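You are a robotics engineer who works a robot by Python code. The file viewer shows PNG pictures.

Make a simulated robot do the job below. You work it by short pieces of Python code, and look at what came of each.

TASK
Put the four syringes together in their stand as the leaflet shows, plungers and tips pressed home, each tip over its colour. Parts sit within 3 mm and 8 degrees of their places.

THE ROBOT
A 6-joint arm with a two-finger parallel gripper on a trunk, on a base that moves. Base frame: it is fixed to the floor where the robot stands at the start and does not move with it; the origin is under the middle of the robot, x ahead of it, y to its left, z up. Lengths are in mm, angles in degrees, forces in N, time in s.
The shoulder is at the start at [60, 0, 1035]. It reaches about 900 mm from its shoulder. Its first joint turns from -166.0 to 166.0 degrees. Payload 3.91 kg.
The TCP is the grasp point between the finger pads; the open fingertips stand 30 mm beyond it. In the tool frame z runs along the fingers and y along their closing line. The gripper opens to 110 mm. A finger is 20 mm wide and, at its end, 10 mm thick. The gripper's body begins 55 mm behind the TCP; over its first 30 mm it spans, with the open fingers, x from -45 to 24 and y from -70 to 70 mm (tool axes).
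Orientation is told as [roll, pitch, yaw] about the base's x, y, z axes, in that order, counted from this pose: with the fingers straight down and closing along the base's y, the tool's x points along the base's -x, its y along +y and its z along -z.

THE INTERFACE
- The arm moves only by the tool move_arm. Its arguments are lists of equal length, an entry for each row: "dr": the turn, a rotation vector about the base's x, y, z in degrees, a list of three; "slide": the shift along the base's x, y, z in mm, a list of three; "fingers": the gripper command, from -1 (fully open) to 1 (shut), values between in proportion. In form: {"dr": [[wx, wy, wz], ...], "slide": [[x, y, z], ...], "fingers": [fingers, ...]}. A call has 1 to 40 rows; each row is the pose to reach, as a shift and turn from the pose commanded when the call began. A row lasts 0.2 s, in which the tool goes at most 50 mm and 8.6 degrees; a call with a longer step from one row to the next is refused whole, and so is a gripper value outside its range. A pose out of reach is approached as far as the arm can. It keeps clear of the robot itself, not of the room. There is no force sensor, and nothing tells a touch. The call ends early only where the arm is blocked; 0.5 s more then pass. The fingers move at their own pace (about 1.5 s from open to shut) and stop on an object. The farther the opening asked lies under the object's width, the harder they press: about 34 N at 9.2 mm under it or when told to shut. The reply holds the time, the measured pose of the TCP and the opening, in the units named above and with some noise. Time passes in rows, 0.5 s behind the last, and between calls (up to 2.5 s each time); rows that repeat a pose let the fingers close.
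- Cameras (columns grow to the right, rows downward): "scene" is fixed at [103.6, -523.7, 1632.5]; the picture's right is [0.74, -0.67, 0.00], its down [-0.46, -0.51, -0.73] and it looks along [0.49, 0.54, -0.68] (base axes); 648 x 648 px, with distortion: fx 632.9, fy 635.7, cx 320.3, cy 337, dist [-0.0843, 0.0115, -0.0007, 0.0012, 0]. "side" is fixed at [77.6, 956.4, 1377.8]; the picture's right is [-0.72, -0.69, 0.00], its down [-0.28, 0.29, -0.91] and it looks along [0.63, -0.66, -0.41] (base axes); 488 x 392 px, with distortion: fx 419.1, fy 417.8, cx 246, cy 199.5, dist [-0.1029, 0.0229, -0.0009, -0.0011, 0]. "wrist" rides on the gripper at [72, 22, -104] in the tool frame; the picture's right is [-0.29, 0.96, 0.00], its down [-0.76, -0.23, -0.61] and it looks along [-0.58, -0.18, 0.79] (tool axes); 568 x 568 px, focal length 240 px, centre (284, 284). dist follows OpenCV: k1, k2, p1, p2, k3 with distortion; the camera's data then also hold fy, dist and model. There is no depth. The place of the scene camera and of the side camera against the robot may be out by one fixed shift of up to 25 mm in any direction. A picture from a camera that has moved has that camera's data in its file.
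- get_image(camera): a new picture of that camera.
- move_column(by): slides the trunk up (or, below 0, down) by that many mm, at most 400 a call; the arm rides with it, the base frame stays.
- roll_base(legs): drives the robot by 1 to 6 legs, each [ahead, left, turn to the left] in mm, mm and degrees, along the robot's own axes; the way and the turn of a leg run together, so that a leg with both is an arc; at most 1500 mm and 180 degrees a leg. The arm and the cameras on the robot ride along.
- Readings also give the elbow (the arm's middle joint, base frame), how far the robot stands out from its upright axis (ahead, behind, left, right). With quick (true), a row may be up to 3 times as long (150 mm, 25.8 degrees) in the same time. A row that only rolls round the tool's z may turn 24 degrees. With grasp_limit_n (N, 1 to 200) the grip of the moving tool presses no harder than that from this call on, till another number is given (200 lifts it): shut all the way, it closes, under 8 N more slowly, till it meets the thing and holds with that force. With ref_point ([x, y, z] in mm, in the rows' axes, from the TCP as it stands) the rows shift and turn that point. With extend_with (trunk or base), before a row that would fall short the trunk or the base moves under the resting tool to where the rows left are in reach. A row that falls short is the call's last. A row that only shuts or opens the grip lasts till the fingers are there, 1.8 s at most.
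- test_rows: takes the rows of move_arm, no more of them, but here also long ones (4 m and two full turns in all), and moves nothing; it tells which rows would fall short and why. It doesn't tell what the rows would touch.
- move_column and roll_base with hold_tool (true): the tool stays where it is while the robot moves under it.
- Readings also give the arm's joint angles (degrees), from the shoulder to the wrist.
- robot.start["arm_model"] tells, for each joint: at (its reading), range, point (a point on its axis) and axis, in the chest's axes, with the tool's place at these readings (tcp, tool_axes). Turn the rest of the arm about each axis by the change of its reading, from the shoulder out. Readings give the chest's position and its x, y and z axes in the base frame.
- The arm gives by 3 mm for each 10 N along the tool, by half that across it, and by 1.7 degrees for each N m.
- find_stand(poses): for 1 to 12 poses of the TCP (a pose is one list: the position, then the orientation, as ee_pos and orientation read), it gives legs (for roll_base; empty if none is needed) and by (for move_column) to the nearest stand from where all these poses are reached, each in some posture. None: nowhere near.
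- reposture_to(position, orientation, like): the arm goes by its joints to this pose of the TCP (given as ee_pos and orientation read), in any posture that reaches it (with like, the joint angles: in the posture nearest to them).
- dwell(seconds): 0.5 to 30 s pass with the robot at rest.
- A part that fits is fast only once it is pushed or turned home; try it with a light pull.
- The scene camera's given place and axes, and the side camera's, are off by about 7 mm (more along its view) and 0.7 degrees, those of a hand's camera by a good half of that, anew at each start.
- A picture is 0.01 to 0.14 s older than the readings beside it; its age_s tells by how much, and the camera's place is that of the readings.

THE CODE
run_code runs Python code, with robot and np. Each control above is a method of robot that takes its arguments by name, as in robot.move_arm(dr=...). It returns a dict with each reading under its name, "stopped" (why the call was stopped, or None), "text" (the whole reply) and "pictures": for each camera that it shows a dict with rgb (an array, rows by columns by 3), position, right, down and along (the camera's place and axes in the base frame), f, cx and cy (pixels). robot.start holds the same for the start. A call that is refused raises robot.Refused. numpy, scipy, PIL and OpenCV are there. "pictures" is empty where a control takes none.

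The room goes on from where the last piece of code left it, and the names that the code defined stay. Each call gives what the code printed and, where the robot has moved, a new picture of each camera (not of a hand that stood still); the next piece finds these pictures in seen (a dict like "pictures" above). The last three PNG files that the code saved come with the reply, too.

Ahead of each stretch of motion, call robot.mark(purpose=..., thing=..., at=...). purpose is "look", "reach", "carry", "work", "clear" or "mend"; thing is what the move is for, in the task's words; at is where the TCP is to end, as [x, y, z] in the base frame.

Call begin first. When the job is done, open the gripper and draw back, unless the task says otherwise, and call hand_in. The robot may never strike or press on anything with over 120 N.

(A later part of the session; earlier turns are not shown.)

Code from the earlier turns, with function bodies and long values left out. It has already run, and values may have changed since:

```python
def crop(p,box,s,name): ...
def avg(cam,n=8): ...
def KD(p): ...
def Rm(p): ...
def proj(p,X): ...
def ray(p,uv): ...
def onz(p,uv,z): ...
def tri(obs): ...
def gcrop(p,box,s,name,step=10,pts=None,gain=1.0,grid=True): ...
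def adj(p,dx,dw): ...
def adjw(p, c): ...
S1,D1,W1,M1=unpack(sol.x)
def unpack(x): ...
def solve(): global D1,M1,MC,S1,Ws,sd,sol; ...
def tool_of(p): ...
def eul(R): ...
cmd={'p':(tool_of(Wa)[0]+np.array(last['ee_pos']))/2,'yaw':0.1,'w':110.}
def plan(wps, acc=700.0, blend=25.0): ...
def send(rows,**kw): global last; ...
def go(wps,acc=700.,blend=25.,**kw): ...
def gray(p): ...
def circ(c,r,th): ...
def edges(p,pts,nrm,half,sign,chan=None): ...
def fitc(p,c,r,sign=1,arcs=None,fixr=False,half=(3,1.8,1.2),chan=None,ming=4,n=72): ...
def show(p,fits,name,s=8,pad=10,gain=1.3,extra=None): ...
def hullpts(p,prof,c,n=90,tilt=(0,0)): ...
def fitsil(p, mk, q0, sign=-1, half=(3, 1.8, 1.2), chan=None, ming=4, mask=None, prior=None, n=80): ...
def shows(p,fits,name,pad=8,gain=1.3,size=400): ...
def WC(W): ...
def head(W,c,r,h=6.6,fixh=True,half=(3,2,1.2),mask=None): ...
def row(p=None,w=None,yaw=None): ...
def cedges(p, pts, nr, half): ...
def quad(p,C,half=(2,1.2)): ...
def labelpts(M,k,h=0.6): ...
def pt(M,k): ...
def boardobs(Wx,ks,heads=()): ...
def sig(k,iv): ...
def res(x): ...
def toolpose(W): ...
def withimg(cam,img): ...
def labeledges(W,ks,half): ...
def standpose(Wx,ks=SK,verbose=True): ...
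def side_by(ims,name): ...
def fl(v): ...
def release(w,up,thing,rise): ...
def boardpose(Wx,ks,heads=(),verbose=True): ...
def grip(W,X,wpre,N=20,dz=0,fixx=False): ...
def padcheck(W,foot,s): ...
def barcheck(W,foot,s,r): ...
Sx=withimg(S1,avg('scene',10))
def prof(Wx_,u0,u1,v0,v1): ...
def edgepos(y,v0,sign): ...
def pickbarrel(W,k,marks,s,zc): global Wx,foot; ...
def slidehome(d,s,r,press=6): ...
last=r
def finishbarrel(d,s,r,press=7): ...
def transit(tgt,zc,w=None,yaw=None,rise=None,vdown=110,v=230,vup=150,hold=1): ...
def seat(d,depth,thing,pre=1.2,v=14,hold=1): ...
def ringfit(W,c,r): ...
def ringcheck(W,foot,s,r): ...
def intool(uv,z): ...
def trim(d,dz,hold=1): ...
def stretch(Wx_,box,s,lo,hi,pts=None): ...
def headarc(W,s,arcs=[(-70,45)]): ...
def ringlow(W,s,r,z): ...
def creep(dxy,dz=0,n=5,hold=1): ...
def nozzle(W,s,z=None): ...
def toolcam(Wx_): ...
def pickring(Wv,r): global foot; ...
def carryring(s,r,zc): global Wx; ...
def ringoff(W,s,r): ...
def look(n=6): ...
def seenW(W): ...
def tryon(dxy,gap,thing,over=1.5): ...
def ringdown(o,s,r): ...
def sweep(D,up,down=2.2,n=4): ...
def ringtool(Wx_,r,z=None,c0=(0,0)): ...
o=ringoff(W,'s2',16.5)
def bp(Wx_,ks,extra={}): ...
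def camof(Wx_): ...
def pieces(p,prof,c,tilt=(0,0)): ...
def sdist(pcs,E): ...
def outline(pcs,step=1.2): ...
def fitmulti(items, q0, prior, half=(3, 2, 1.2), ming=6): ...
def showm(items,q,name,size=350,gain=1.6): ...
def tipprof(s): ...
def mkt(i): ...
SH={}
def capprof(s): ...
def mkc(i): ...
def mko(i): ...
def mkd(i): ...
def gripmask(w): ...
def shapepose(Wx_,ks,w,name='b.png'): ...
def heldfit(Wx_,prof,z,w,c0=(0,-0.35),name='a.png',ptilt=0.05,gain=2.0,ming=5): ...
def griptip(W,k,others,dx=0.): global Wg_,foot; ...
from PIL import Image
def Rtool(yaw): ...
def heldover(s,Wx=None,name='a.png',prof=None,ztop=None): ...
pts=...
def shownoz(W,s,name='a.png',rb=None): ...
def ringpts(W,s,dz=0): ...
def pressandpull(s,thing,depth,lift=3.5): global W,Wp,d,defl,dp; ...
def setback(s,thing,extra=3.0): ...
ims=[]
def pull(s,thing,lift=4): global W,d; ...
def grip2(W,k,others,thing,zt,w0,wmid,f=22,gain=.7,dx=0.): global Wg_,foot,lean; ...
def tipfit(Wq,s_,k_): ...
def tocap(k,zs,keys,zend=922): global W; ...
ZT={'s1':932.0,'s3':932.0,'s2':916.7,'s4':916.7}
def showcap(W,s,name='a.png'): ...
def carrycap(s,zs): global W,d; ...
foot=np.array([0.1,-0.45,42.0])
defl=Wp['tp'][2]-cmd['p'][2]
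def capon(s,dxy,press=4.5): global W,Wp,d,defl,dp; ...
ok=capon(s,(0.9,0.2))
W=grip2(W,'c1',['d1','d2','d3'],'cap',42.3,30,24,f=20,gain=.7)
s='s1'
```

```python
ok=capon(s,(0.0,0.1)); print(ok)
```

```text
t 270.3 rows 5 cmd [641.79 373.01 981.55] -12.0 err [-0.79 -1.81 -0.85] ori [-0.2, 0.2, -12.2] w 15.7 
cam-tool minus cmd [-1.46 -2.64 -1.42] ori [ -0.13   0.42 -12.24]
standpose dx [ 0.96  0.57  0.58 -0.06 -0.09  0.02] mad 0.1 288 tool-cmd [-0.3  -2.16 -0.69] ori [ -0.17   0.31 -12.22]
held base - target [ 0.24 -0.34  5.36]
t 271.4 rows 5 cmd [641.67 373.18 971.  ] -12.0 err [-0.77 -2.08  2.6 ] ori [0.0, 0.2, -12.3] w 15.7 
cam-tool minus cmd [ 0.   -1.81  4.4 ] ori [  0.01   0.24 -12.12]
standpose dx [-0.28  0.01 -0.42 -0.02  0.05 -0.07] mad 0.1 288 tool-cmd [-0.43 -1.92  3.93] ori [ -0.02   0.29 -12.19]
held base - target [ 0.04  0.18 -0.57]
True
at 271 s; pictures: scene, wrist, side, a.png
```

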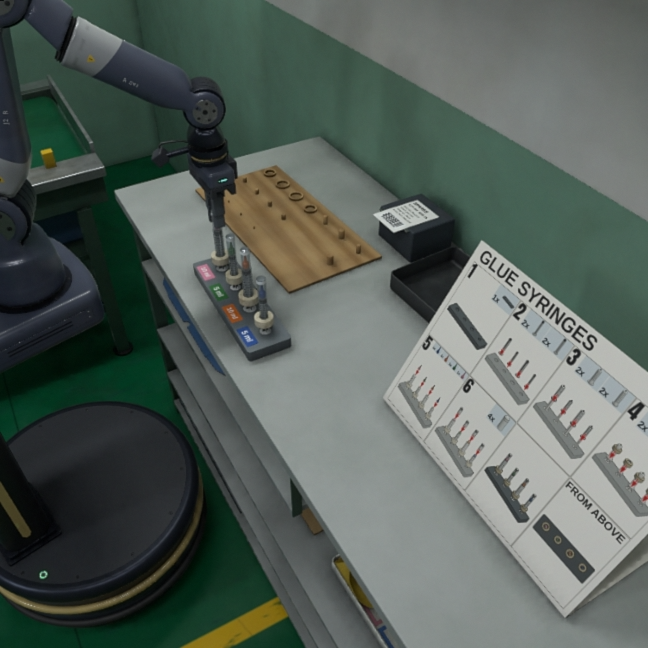

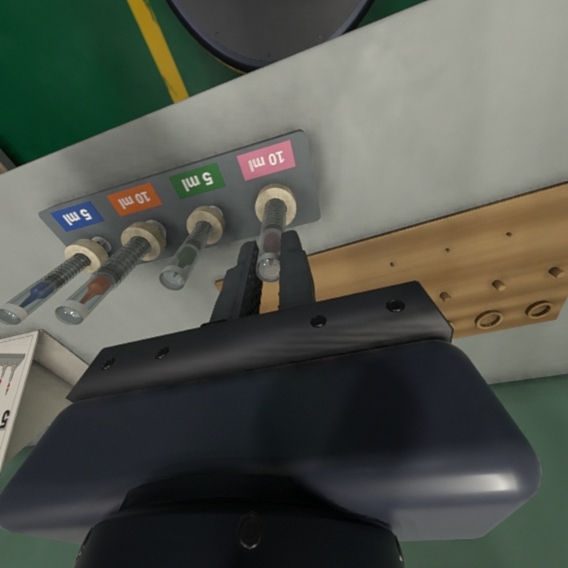

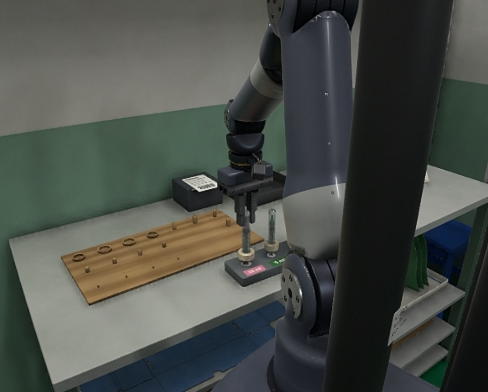

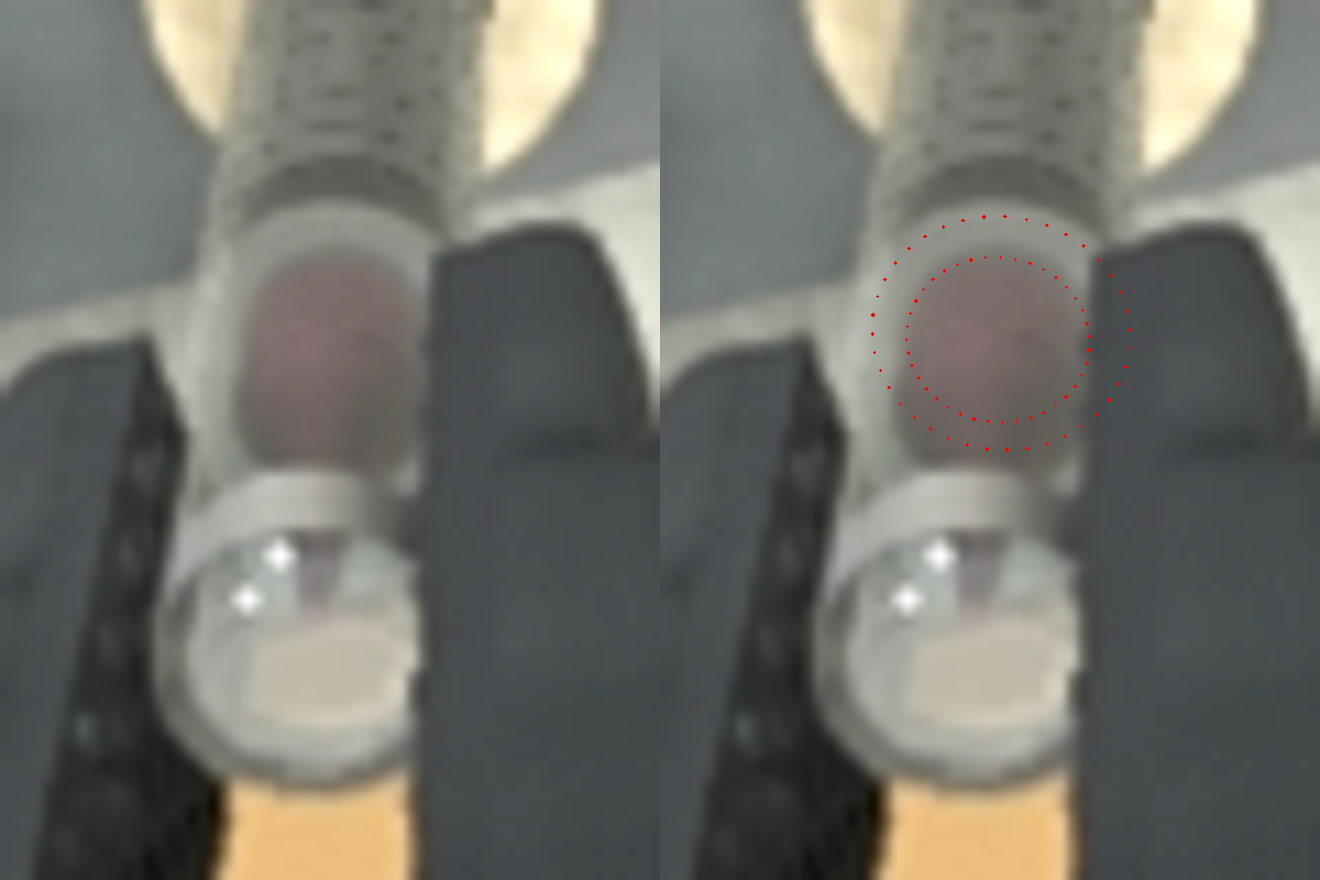

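```python
release(30,max(defl-0.7,0),'cap',60)
p=cmd['p'].copy(); end=np.array([p[0]+60,p[1]-5,1095.])
robot.mark(purpose='clear',thing='syringes',at=fl(end))
rows=plan([(p+[0,0,70],None,None,130),(end,None,80,180)],700,25); send(np.r_[rows,[rows[-1]]])
Wx=look(16); W=standpose(Wx)
Image.fromarray(np.clip(W['rgb'],0,255).astype(np.uint8)).resize((1136,1136),Image.LANCZOS).save('w.png')
sc=avg('scene',16); gcrop(sc,(180,200,310,370),7,'s.png',grid=False,gain=1.5)
```

```text
t 272.3 rows 2 cmd [641.67 373.18 974.23] -12.0 err [-1.07 -1.28  0.07] ori [-0.1, 0.1, -12.3] w 29.5 
t 274.0 rows 7 cmd [ 701.67  368.18 1095.  ] -12.0 err [-2.17 -0.88  1.2 ] ori [-0.3, 0.0, -12.2] w 79.9 
cam-tool minus cmd [-2.54 -1.82  0.38] ori [ -0.2    0.08 -12.2 ]
standpose dx [ 0.42  0.35  0.6  -0.02 -0.04 -0.01] mad 0.1 288 tool-cmd [-2.05 -1.53  1.05] ori [ -0.21   0.03 -12.21]
at 274 s; pictures: scene, wrist, side, w.png, s.png
```

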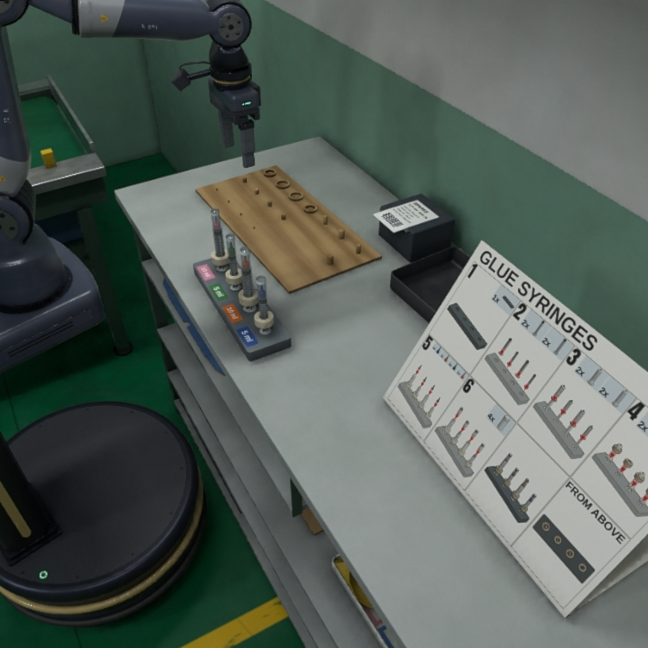

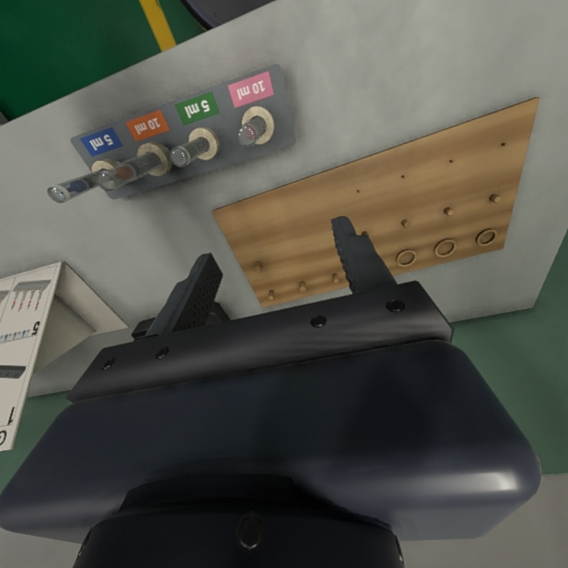

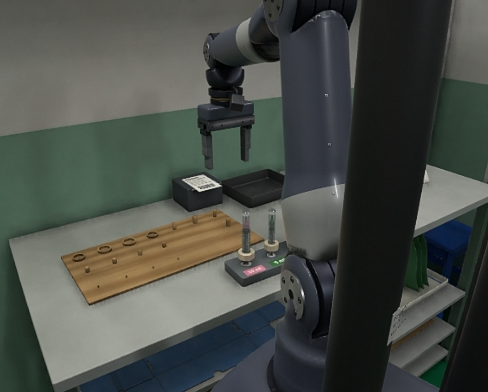

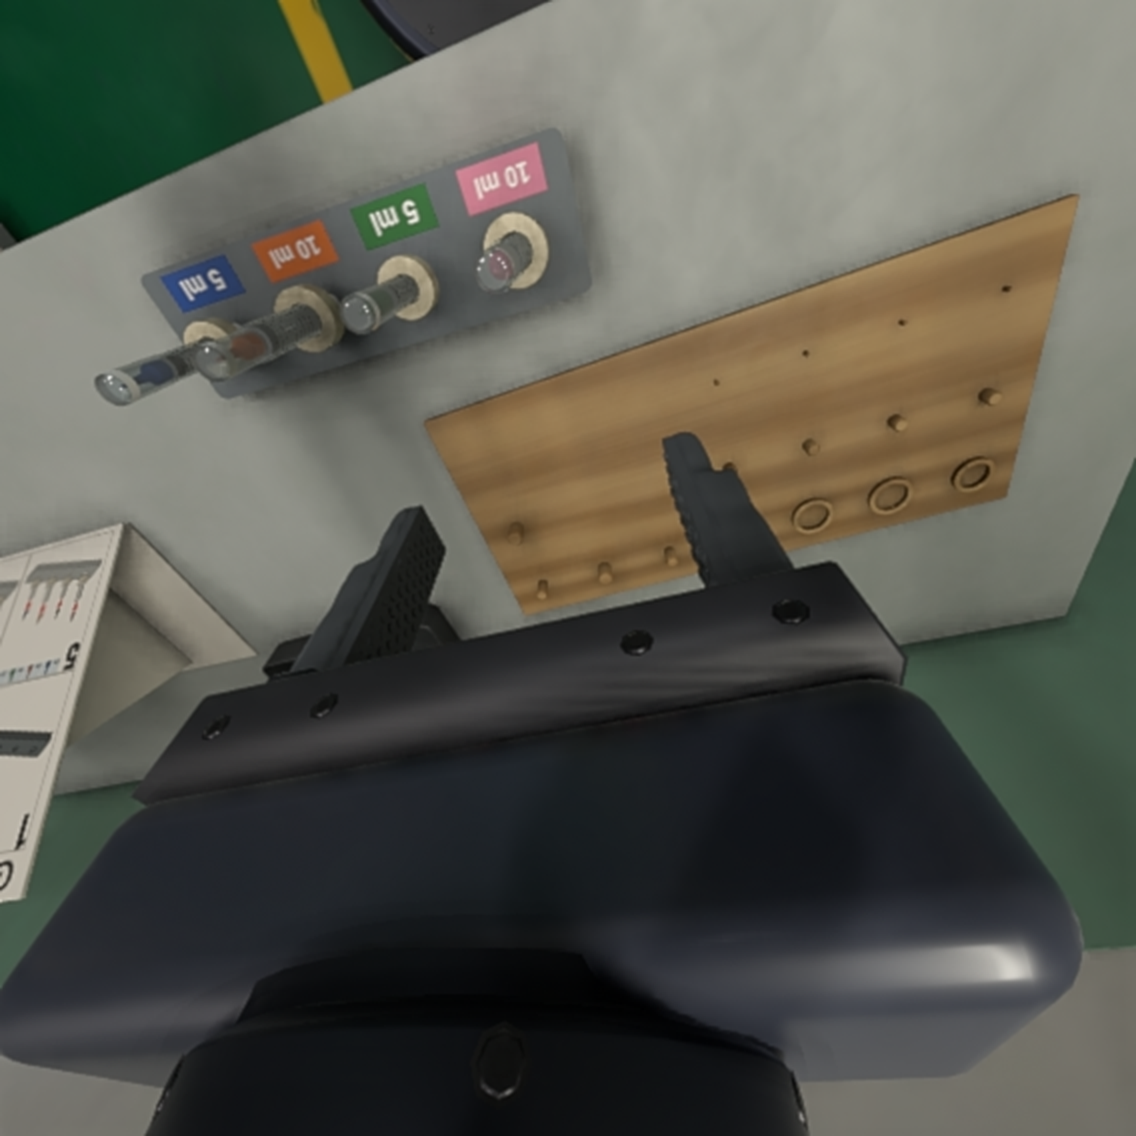

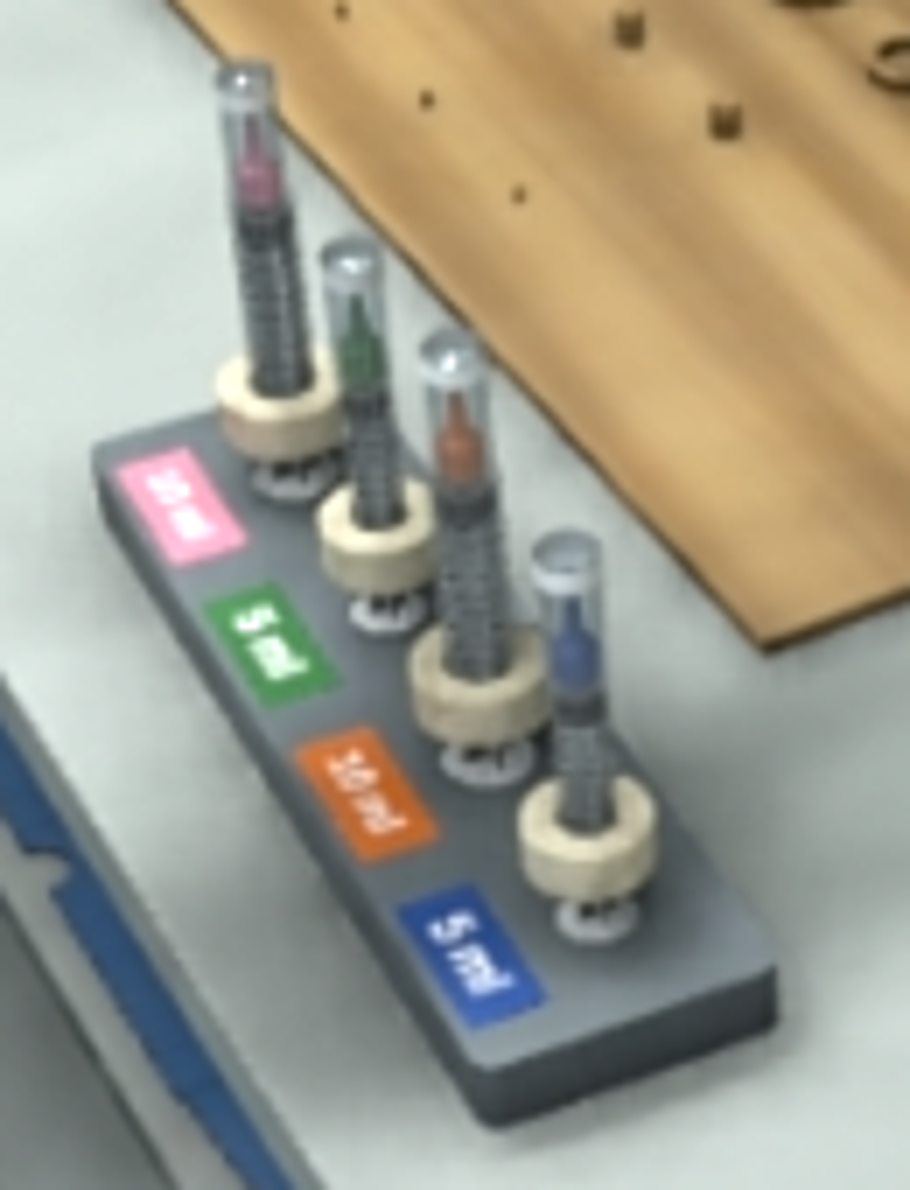

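```python
Sx=withimg(S1,sc['rgb'] if isinstance(sc,dict) else sc)
allm=lambda p,nr=None:np.ones(len(p),bool)
ims=[]
for s_ in('s1','s2','s3','s4'):
    prof=SH['c1'][0]; c0=np.r_[M1[s_][:2],ZT[s_]]
    mk=lambda q:(prof,q[:3],(q[3],q[4]))
    items=[(W,mk,allm),(Sx,mk,allm)]
    q,mad,ns=fitmulti(items,np.r_[c0,0,0],np.array([1.5,1.5,3,.06,.06]),half=(2,1.5,1.2),ming=5)
    print(s_,'cap off',q[:3]-c0,'tilt deg',np.degrees(q[3:]),round(mad,2),ns)
    ims.append(showm(items,q,None,size=300,gain=1.5))
o=Image.new('RGB',(1200,600))
for i,im in enumerate(ims): o.paste(im,(600*(i%2),300*(i//2)))
o.save('a.png')
gcrop(sc,(380,330,648,620),4.5,'l.png',grid=False,gain=1.3)
pts=np.concatenate([proj(Sx,circ(np.r_[M1[s_][:2],870.2],r_,np.linspace(0,6.28,40))) for s_,r_ in(('s1',18.5),('s2',16.5),('s3',18.5),('s4',16.5))])
gcrop(sc,(190,235,300,345),9,'s.png',grid=False,gain=1.3,pts=pts)
```

```text
Traceback (most recent call last):
  File "code133", line 1, in <module>
    Sx=withimg(S1,sc['rgb'] if isinstance(sc,dict) else sc)
  File "code22", line 3, in withimg
    q=dict(cam); q['rgb']=img['rgb']; q['f32']=img.get('f32',img['rgb'].astype(np.float32)); return q
                          ~~~^^^^^^^
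IndexError: only integers, slices (`:`), ellipsis (`...`), numpy.newaxis (`None`) and integer or boolean arrays are valid indices
at 274 s; pictures: none, as the robot has not moved
```

```python
Sx=withimg(S1,sc)
allm=lambda p,nr=None:np.ones(len(p),bool)
ims=[]
for s_ in('s1','s2','s3','s4'):
    prof=SH['c1'][0]; c0=np.r_[M1[s_][:2],ZT[s_]]
    mk=lambda q:(prof,q[:3],(q[3],q[4]))
    items=[(W,mk,allm),(Sx,mk,allm)]
    q,mad,ns=fitmulti(items,np.r_[c0,0,0],np.array([1.5,1.5,3,.06,.06]),half=(2,1.5,1.2),ming=5)
    print(s_,'cap off',q[:3]-c0,'tilt deg',np.degrees(q[3:]),round(mad,2),ns)
    ims.append(showm(items,q,None,size=300,gain=1.5))
o=Image.new('RGB',(1200,600))
for i,im in enumerate(ims): o.paste(im,(600*(i%2),300*(i//2)))
o.save('a.png')
gcrop(sc,(380,330,648,620),4.5,'l.png',grid=False,gain=1.3)
pts=np.concatenate([proj(Sx,circ(np.r_[M1[s_][:2],870.2],r_,np.linspace(0,6.28,40))) for s_,r_ in(('s1',18.5),('s2',16.5),('s3',18.5),('s4',16.5))])
gcrop(sc,(190,235,300,345),9,'s.png',grid=False,gain=1.3,pts=pts)
```

```text
s1 cap off [-0.4   0.02  0.4 ] tilt deg [0.09 1.01] 0.17 [35, 38]
s2 cap off [0.39 0.36 0.78] tilt deg [-0.1  -0.25] 0.11 [52, 37]
s3 cap off [1.01 1.43 0.31] tilt deg [-1.44 -3.33] 0.22 [63, 36]
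s4 cap off [-0.51  0.93  0.69] tilt deg [ 0.01 -0.64] 0.11 [77, 38]
at 274 s; pictures: a.png, l.png, s.png
```

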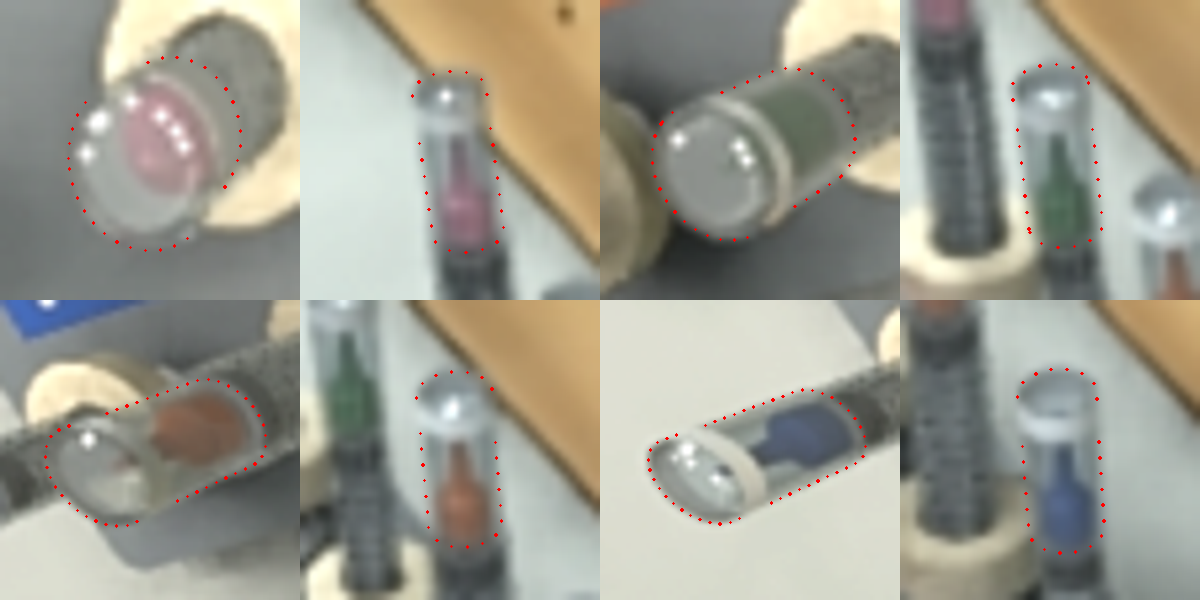

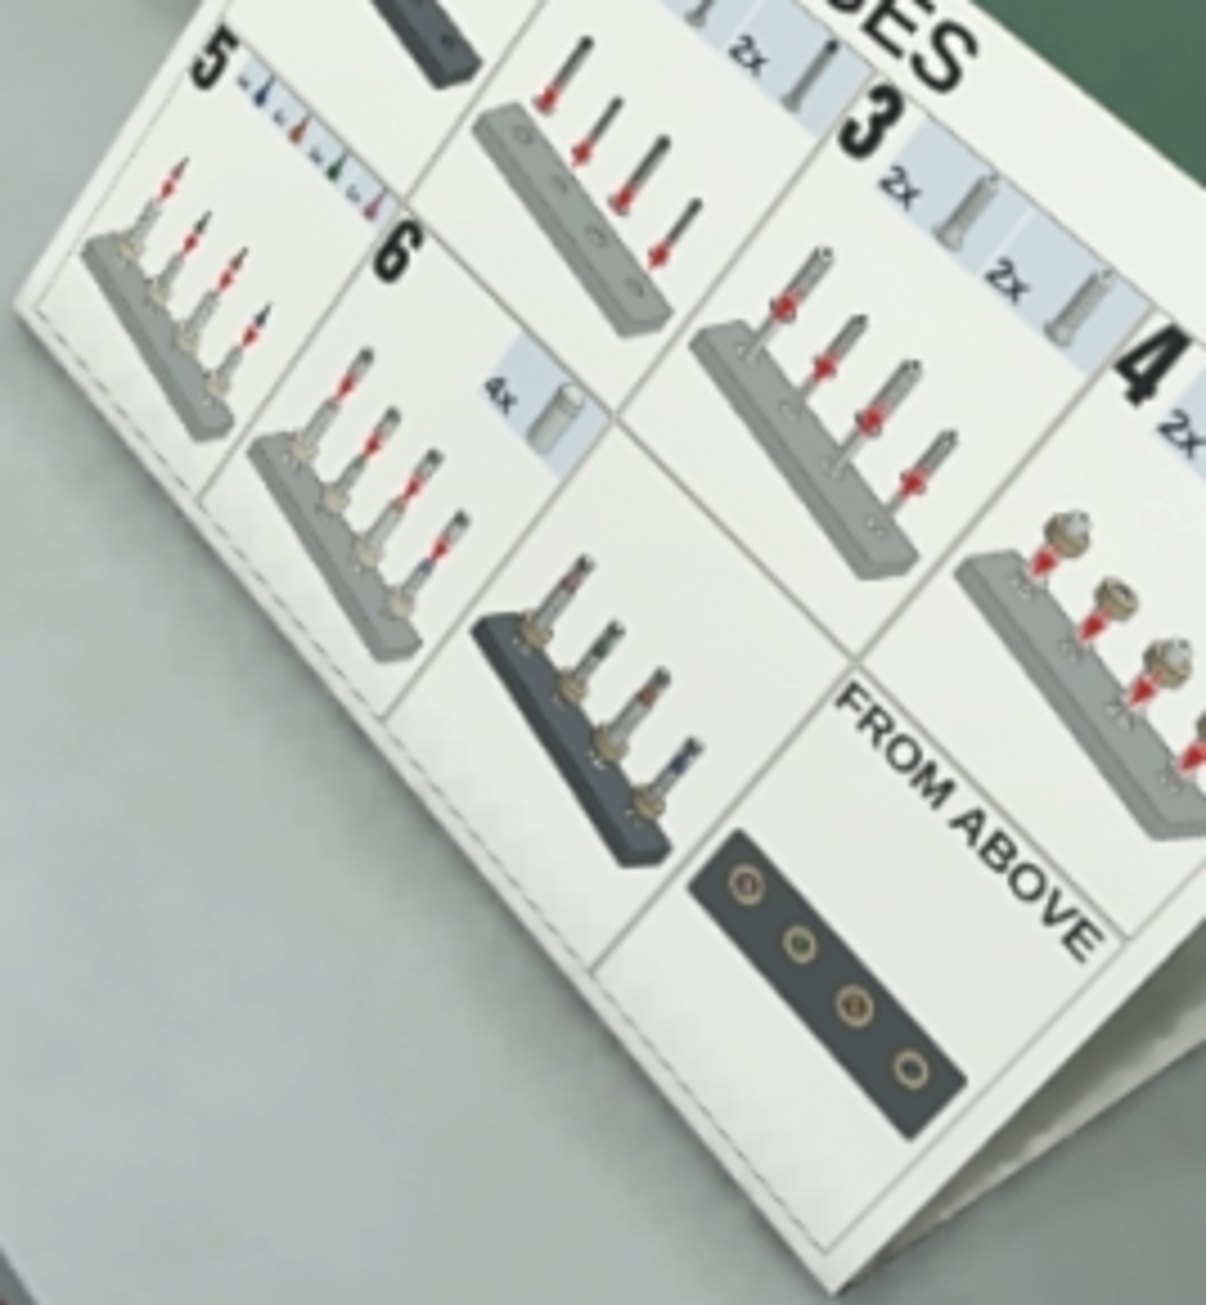

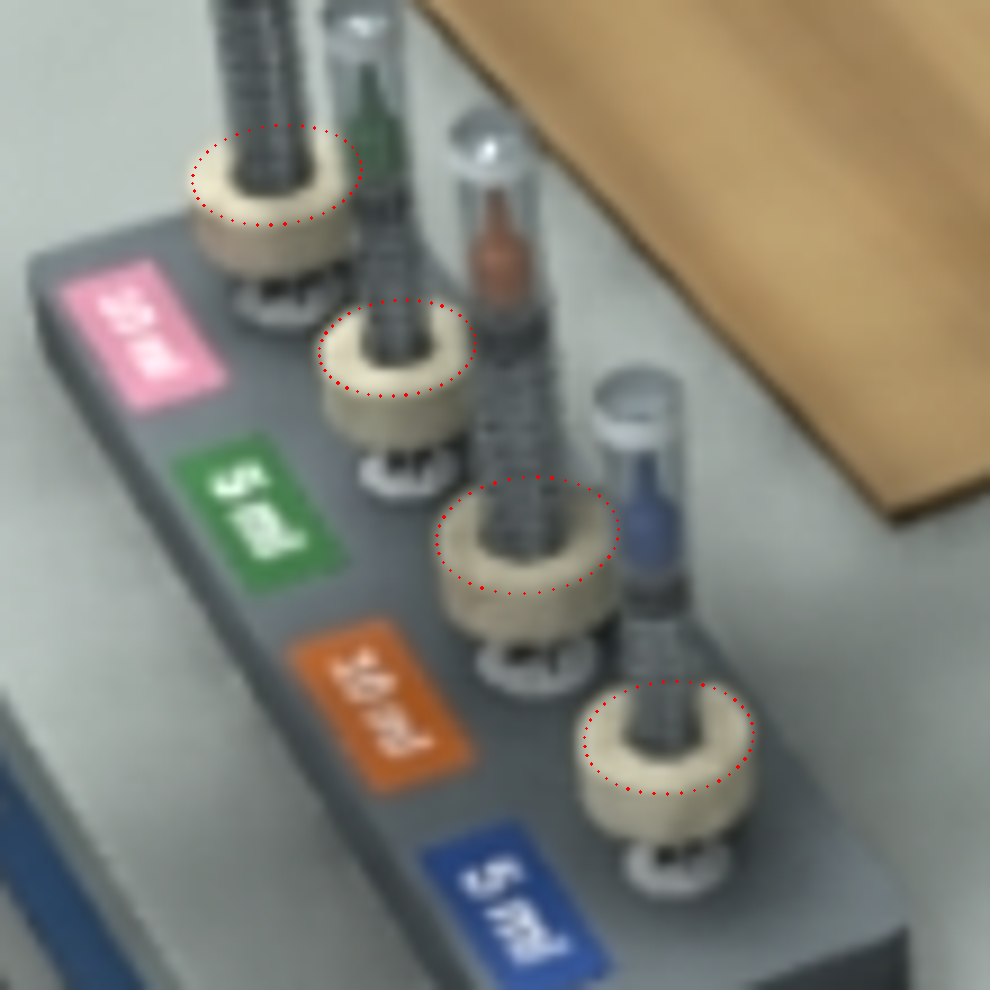

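Request:
hand_in()

```text
Handed in.
```

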